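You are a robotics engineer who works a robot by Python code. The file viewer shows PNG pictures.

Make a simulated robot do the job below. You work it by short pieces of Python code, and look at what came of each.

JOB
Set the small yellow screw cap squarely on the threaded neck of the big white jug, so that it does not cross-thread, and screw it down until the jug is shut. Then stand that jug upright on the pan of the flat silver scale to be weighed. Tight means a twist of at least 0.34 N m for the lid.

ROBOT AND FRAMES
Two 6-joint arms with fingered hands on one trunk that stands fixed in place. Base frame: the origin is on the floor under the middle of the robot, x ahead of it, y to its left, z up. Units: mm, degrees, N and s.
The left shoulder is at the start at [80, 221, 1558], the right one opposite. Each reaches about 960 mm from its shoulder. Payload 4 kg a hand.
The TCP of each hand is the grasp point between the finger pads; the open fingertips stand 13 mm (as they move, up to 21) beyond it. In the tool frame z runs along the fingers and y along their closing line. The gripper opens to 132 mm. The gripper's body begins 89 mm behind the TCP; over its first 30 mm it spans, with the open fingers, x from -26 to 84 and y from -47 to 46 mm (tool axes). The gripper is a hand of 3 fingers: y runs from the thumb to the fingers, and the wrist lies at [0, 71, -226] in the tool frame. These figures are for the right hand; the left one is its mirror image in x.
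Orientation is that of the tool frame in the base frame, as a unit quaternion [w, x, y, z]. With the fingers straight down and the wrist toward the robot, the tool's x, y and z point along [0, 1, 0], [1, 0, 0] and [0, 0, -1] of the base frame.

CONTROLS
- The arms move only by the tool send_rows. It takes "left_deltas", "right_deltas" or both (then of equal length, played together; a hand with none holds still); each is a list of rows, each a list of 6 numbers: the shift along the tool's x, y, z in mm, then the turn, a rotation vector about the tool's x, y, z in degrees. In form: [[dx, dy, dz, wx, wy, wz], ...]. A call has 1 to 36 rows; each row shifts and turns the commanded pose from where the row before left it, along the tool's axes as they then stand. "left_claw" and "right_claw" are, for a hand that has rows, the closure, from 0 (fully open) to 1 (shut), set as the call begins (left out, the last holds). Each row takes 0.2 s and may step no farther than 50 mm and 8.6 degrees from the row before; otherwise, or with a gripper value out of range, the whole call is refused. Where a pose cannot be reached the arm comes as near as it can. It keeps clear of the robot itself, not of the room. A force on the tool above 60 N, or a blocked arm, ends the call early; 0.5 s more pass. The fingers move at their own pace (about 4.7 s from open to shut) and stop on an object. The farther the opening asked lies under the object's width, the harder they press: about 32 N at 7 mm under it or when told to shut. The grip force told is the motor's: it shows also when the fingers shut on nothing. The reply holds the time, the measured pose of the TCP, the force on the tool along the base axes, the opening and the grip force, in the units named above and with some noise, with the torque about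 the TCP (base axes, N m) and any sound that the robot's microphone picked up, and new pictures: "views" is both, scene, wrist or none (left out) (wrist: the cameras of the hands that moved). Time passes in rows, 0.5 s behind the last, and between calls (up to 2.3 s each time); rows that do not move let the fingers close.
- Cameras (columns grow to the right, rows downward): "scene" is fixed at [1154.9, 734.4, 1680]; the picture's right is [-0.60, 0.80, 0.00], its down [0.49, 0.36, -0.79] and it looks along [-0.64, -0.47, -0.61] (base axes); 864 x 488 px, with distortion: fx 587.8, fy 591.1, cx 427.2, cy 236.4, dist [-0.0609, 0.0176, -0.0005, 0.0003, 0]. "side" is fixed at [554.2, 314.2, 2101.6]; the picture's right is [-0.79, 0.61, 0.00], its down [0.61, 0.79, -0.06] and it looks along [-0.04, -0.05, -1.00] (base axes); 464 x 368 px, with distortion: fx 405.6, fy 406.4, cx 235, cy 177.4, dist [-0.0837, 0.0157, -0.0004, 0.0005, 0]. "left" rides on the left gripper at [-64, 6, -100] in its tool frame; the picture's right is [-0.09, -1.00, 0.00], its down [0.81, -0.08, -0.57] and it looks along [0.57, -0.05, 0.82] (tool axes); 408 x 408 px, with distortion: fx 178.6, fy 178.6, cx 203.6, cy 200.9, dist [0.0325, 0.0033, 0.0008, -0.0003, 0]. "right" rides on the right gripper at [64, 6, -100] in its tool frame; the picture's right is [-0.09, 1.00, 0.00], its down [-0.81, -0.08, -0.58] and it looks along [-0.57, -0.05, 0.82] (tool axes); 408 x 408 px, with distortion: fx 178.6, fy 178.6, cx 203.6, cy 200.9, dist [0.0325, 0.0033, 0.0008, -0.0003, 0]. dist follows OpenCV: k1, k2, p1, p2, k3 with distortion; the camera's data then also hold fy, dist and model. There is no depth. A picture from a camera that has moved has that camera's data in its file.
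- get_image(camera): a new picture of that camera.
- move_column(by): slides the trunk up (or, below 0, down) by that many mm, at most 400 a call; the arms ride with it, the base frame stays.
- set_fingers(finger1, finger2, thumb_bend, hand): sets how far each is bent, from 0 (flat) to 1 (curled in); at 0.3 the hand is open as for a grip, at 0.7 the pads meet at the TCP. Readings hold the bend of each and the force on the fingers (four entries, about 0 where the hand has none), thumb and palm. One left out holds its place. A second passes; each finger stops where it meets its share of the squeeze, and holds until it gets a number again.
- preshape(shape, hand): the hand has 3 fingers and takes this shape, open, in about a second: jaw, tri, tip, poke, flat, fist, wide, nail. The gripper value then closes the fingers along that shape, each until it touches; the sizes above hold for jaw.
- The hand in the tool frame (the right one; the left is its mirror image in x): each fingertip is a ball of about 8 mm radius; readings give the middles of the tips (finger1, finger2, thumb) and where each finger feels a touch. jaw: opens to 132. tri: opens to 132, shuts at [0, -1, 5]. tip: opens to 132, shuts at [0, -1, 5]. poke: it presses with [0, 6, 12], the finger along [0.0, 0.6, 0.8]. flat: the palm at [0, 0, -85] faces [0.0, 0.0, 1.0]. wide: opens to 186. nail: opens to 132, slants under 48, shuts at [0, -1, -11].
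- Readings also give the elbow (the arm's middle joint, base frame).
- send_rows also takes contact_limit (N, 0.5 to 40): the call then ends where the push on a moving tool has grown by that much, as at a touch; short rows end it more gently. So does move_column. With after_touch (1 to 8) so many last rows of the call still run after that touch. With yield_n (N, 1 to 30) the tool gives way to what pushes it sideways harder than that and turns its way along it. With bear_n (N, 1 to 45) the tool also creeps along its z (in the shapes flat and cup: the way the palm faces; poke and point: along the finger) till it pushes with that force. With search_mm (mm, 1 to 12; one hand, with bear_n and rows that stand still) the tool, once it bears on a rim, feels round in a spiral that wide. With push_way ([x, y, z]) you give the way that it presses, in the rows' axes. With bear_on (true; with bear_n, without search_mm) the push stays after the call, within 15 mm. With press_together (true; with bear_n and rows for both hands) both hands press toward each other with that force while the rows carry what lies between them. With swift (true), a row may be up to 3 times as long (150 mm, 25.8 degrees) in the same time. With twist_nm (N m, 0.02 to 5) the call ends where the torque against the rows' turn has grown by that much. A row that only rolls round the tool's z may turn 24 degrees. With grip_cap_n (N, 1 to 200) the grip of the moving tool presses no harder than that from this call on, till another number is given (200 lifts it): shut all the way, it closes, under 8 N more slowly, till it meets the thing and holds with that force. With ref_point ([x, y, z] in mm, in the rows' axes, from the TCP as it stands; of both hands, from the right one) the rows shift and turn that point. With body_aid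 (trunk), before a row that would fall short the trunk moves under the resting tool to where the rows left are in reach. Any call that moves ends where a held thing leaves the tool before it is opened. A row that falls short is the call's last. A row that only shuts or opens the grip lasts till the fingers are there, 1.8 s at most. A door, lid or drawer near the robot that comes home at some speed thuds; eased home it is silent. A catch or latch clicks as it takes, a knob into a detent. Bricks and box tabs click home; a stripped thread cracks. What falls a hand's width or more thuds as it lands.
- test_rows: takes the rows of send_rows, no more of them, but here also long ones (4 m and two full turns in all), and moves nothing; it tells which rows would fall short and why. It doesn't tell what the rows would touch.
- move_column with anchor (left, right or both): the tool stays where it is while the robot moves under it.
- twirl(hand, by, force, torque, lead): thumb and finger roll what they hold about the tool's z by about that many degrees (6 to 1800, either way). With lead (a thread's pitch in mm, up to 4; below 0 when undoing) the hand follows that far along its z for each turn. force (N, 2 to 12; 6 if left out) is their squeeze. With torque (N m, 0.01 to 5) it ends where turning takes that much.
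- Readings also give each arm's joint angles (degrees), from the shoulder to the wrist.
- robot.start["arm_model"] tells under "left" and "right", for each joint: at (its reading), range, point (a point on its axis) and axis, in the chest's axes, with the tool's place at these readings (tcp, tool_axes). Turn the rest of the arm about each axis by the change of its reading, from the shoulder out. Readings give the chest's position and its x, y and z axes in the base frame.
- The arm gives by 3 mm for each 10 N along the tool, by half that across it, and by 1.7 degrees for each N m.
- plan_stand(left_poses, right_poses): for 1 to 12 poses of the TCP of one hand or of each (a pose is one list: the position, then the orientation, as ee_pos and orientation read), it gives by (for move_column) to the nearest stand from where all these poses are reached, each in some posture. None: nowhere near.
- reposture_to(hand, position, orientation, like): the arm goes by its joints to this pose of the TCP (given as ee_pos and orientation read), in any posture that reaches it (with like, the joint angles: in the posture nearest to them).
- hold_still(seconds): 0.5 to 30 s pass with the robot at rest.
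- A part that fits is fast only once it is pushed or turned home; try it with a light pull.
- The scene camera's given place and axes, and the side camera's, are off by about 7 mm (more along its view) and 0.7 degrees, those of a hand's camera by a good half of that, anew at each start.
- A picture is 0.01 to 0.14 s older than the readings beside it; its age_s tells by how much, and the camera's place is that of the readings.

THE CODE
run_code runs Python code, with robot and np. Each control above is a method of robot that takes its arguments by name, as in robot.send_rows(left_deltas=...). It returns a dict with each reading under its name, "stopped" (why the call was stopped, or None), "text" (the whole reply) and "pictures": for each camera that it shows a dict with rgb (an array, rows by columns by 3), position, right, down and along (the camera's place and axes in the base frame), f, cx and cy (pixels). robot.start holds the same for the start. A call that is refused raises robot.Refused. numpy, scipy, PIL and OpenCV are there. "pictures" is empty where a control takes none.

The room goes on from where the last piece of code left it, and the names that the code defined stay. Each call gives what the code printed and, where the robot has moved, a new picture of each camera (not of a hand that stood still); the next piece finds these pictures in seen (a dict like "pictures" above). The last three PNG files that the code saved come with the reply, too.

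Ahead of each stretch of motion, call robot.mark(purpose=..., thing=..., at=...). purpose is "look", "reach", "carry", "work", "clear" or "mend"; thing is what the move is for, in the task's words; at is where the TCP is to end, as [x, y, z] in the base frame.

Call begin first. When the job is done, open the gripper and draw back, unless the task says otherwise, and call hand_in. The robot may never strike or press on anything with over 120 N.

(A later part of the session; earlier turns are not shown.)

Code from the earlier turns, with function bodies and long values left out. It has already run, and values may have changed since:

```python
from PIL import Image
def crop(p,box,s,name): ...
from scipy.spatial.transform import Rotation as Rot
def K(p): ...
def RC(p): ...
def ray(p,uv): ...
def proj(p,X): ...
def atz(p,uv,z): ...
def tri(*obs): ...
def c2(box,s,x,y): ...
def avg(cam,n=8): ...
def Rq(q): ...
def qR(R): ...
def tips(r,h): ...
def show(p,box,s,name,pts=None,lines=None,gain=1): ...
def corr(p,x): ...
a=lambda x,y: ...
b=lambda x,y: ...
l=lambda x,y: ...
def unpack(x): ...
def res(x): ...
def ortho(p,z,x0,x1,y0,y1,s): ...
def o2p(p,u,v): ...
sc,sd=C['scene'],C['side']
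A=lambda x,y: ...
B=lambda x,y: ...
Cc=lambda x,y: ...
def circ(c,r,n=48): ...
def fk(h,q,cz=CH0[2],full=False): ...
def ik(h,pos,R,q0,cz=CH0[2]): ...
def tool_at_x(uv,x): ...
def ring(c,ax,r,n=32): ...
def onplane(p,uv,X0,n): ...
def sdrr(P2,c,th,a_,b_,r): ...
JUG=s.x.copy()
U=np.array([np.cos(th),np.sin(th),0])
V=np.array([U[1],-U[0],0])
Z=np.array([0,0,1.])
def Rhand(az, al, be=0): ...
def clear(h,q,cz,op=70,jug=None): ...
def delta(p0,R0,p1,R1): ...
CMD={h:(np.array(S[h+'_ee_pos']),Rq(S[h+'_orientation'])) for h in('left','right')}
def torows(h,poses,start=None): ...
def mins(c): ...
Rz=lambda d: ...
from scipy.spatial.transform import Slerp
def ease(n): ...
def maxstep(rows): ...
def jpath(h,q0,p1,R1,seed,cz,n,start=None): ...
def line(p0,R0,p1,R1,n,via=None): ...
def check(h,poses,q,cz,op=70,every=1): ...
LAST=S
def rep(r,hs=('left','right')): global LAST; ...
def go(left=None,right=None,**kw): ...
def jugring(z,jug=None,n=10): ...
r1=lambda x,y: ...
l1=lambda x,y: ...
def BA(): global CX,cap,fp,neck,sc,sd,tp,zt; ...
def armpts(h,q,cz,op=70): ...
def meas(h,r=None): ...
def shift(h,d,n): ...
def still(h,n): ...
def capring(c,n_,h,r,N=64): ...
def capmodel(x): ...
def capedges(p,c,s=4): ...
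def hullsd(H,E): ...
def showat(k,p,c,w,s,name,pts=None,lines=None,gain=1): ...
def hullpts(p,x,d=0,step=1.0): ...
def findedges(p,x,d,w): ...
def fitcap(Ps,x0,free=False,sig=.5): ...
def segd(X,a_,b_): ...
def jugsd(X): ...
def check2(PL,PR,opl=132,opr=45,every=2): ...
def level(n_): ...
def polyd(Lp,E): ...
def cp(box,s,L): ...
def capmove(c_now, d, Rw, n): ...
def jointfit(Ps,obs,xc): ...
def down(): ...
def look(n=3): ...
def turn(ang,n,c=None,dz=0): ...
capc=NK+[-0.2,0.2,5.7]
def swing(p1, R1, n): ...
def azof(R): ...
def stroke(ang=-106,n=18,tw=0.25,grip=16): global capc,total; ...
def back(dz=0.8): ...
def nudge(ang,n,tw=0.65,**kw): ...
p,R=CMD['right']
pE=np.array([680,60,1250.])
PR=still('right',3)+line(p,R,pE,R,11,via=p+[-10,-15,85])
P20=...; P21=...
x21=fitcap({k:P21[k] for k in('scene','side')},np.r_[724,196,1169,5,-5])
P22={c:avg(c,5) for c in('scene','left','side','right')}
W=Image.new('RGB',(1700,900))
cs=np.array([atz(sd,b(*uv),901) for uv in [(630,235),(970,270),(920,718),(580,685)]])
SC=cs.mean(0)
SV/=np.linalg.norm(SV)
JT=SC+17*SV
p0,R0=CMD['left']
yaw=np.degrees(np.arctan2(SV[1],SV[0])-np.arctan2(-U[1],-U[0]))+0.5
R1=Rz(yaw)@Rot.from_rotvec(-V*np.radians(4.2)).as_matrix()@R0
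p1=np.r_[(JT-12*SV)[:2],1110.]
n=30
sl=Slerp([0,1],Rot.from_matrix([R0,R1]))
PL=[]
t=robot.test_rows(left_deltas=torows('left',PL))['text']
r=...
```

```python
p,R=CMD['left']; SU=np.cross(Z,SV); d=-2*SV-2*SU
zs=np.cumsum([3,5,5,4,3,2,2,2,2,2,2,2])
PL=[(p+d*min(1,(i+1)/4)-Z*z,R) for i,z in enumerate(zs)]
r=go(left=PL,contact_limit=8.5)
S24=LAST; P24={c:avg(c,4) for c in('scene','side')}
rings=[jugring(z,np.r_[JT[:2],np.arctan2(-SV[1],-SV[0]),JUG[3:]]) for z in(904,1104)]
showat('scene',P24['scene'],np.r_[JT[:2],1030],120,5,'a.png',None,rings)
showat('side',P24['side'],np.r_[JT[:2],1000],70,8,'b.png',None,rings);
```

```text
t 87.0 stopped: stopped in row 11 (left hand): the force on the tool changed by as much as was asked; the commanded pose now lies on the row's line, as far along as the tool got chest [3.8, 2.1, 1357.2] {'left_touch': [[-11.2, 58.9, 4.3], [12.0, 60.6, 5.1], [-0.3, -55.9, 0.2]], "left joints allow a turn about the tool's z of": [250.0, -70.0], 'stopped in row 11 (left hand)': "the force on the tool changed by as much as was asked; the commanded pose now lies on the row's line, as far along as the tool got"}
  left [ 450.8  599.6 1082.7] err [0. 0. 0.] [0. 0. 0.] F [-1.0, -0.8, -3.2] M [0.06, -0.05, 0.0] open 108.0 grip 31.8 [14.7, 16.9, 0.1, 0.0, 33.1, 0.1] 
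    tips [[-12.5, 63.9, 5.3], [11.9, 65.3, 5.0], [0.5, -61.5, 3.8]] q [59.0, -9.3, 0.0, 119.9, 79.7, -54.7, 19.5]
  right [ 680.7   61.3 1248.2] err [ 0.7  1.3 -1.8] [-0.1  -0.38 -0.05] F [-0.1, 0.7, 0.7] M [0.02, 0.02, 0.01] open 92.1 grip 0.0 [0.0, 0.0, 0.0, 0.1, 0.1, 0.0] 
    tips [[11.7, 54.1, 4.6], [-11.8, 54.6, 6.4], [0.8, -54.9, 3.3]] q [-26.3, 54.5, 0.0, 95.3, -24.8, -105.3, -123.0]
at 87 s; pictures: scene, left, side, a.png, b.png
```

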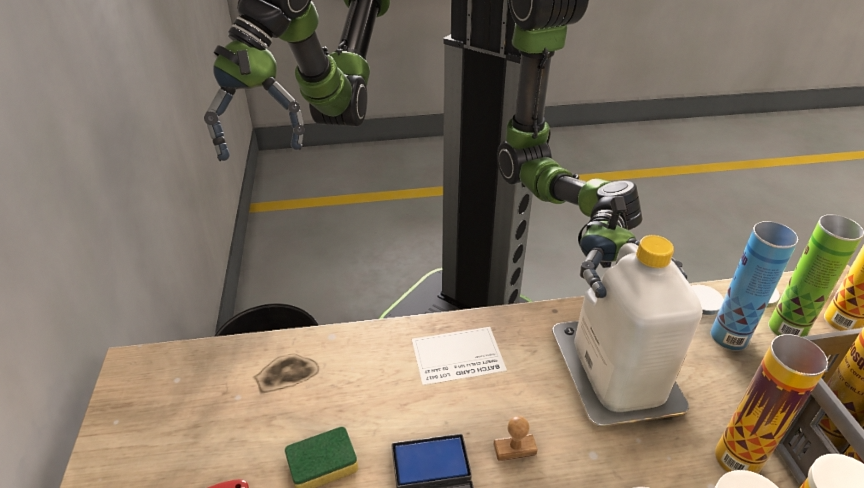

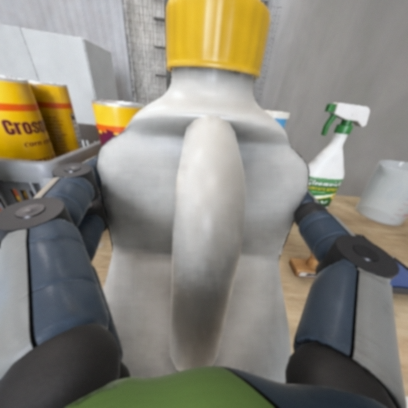

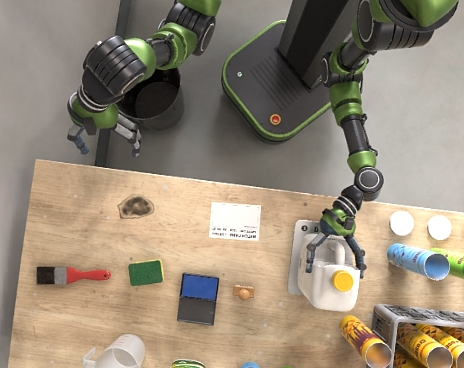

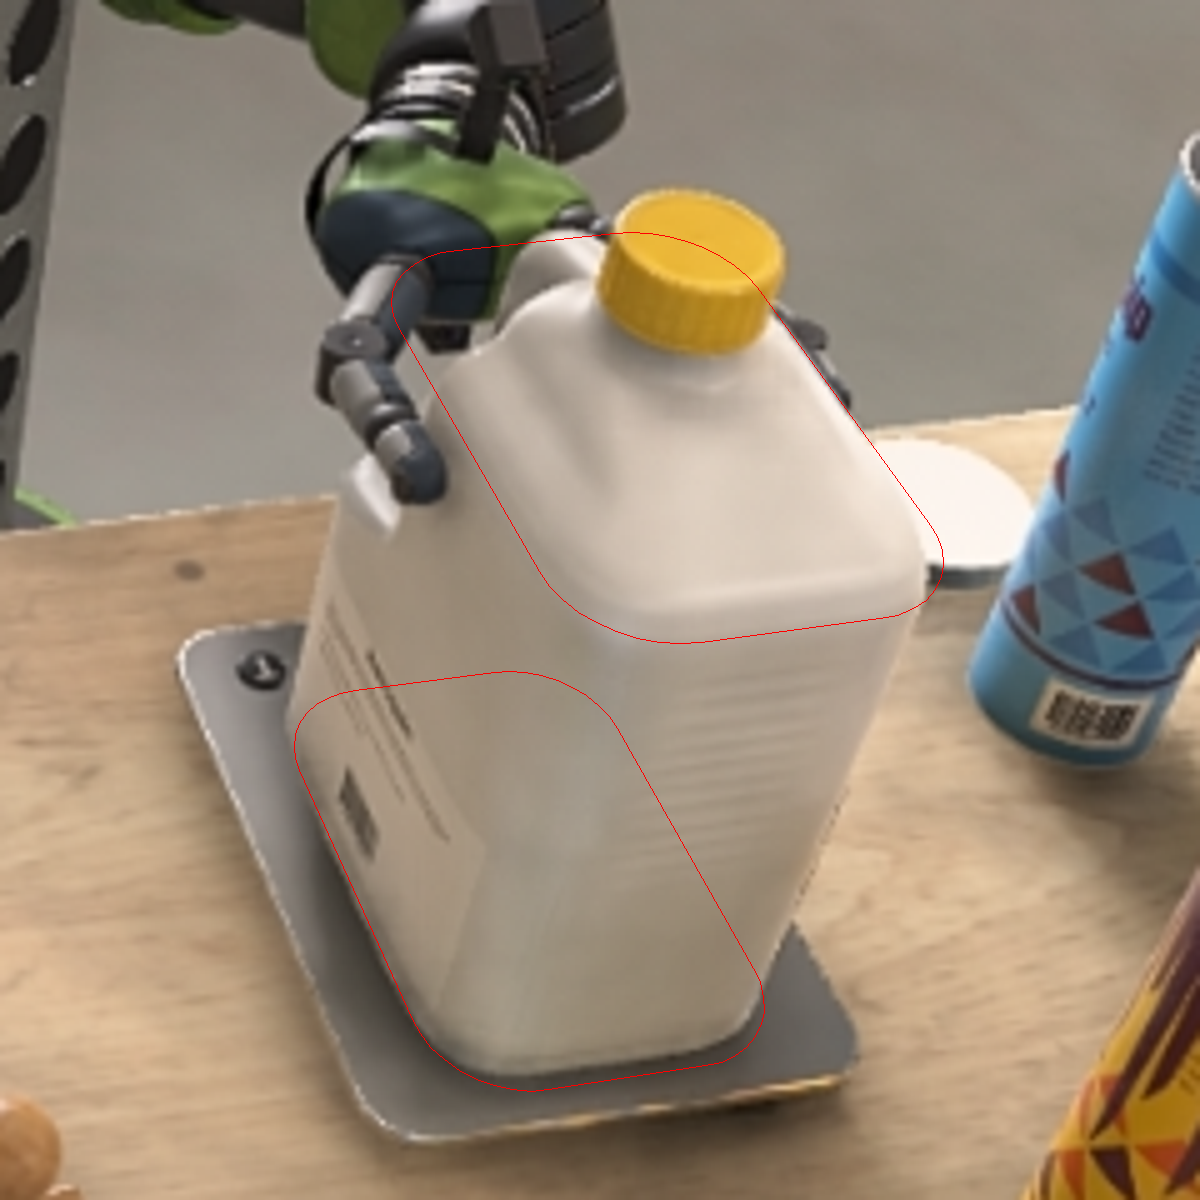

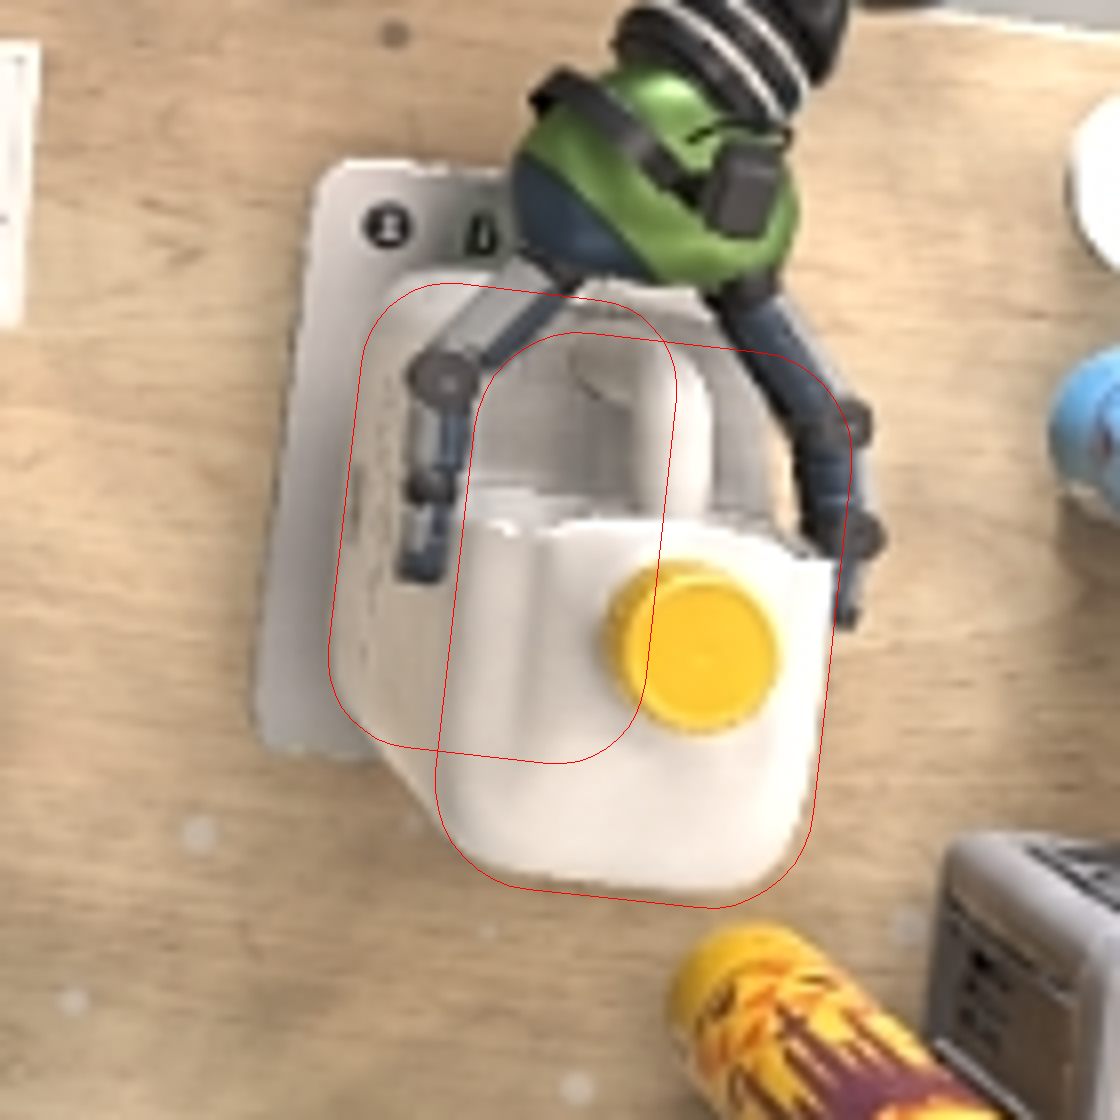

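```python
p,R=CMD['left']; pE=p-115*SV+5*Z
PL=line(p-0.7*Z,R,pE,R,10)
check('left',PL,LAST['left_joint angles'],1357,132,3)
t=robot.test_rows(left_deltas=torows('left',PL))['text']; print(t)
if t.startswith('every row'):
    robot.mark(purpose='clear',thing='big white jug',at=[float(v) for v in pE])
    r=go(left=[(p-0.7*Z,R)]*6+PL,left_claw=0.0)
    S25=LAST; P25={c:avg(c,6) for c in('scene','side','left')}
    showat('scene',P25['scene'],np.r_[JT[:2],1030],120,5,'a.png')
    showat('side',P25['side'],np.r_[JT[:2],1000],70,8,'b.png')
    show(P25['left'],(0,0,408,408),3,'c.png')
```

```text
0 [ 446.  594. 1082.] [ 59. -10.   0. 120.  80. -55.  19.] 0.0 ('fing', 312, 'wrist', 139) fing 170
3 [ 420.  569. 1084.] [ 61. -16.   0. 125.  81. -56.  18.] 0.0 ('fing', 307, 'wrist', 151) fing 172
6 [ 391.  539. 1086.] [ 64. -22.   0. 130.  83. -59.  16.] 0.0 ('fing', 305, 'wrist', 159) fing 174
9 [ 370.  518. 1088.] [ 66. -27.   0. 134.  85. -61.  14.] 0.0 ('fing', 305, 'wrist', 166) fing 176
every row is in reach
left fingertips at the last pose, as now bent (base frame): [[326.0, 567.0, 1101.0], [327.0, 569.0, 1077.0], [416.0, 479.0, 1089.0]]
t 92.7 stopped: None chest [1.6, 1.0, 1358.6] {"left joints allow a turn about the tool's z of": [60.0, -40.0]}
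  left [ 367.6  519.2 1089.4] err [-2.3   1.33  1.7 ] [-0.25  0.6   0.01] F [0.4, -0.3, 0.1] M [0.01, -0.01, -0.02] open 131.2 grip 0.2 [0.1, 0.1, 0.1, 0.1, 0.0, 0.1] 
    tips [[-12.2, 74.1, 4.8], [11.8, 73.8, 5.3], [-0.7, -75.6, 4.8]] q [67.3, -26.7, 0.0, 134.3, 84.3, -62.2, 15.5]
  right [ 680.4   60.5 1248.4] err [ 0.4  0.5 -1.6] [-0.1  -0.38 -0.05] F [0.2, -1.0, -0.7] M [0.01, -0.01, 0.02] open 92.1 grip 0.0 [0.1, 0.0, 0.0, 0.0, 0.1, 0.1] 
    tips [[11.7, 54.1, 4.6], [-11.8, 54.6, 6.4], [0.8, -54.9, 3.3]] q [-26.3, 54.5, 0.0, 95.2, -24.8, -105.3, -123.0]
at 93 s; pictures: scene, left, side, a.png, b.png, c.png
```

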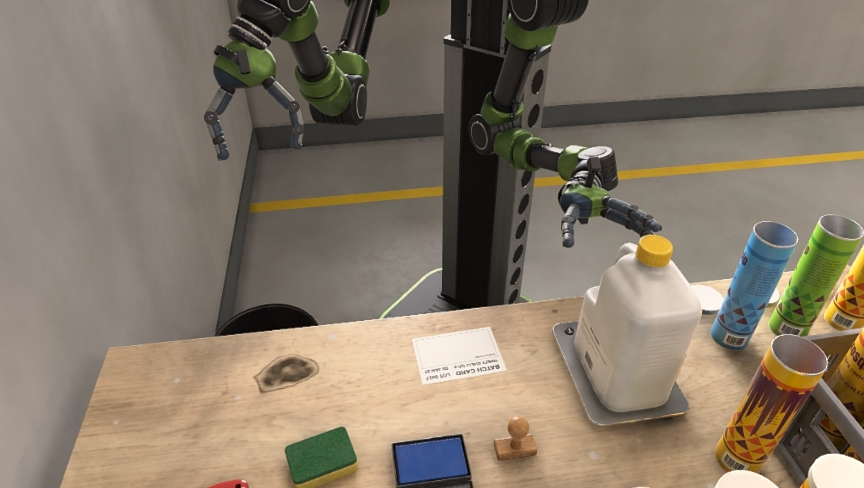

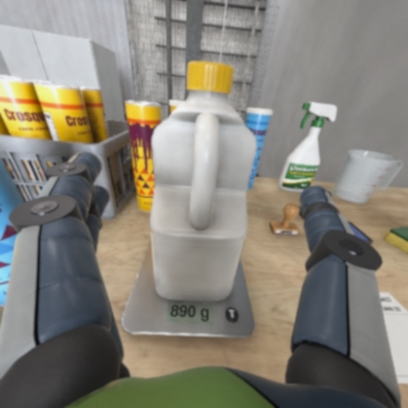

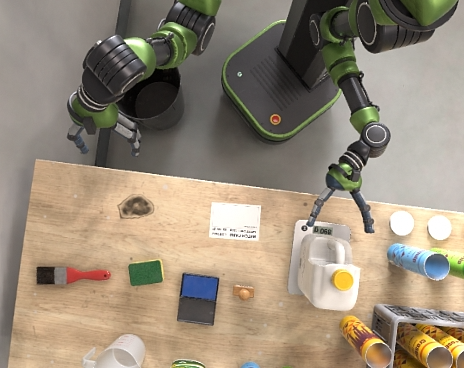

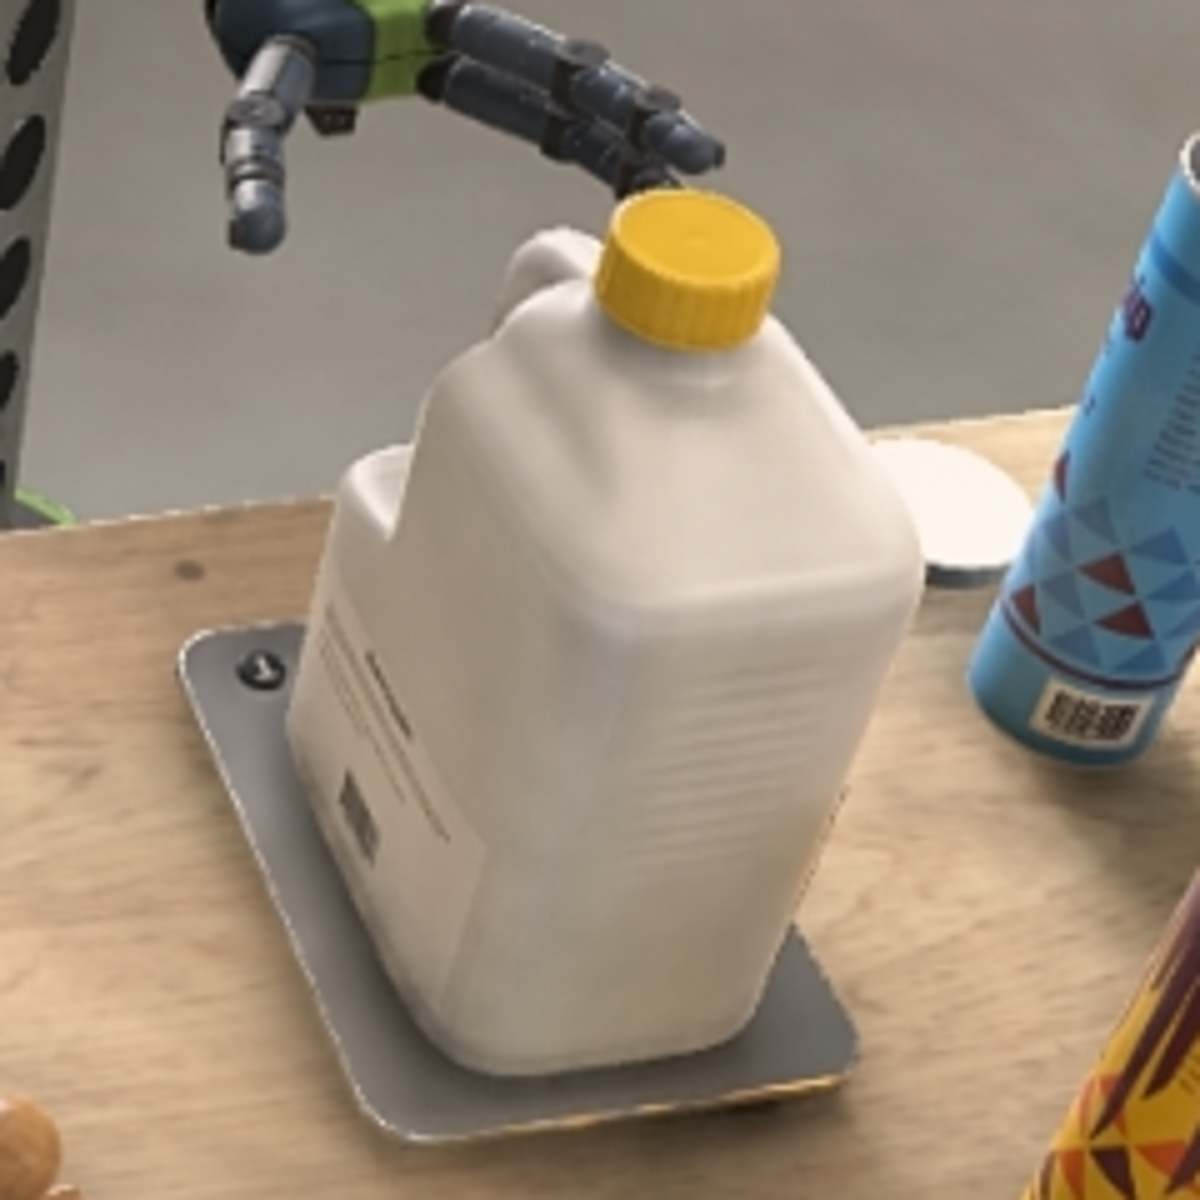

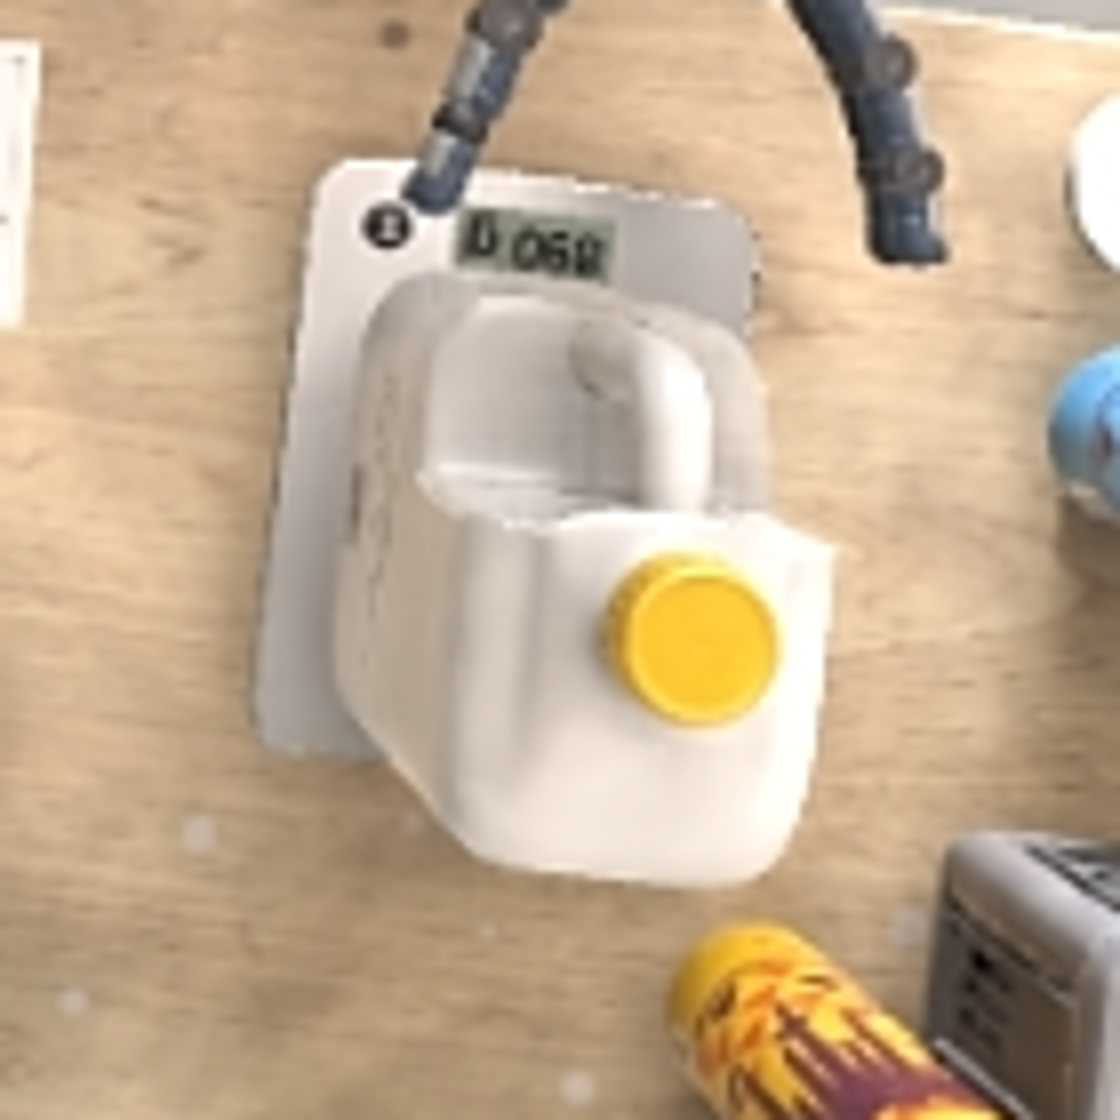

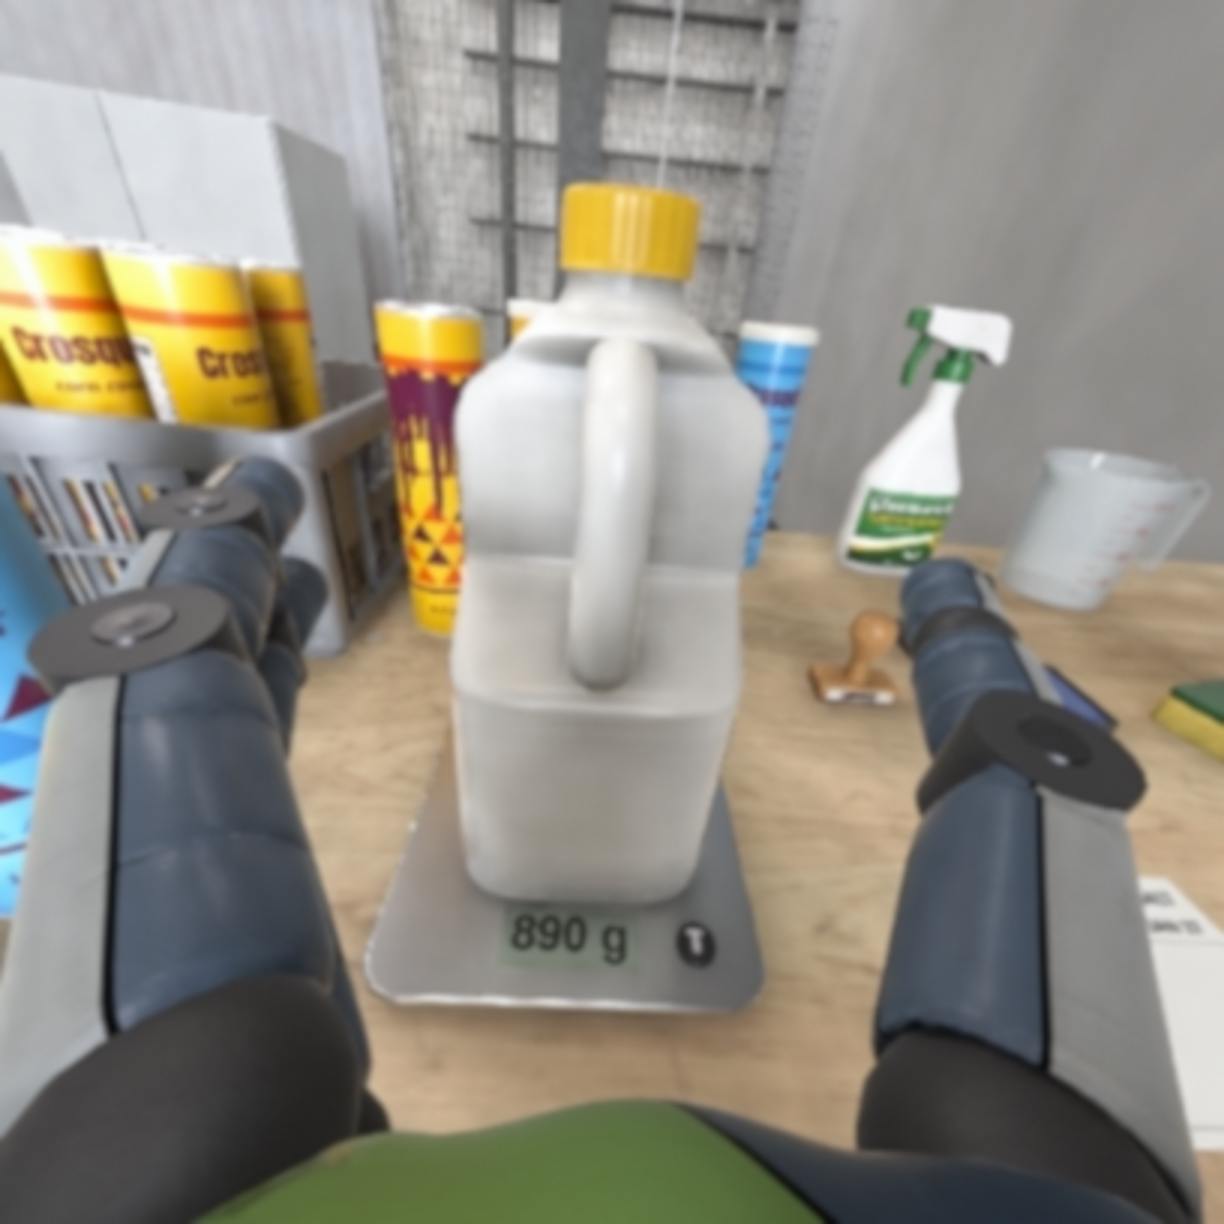

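Request:
hand_in()

```text
Handed in.
```

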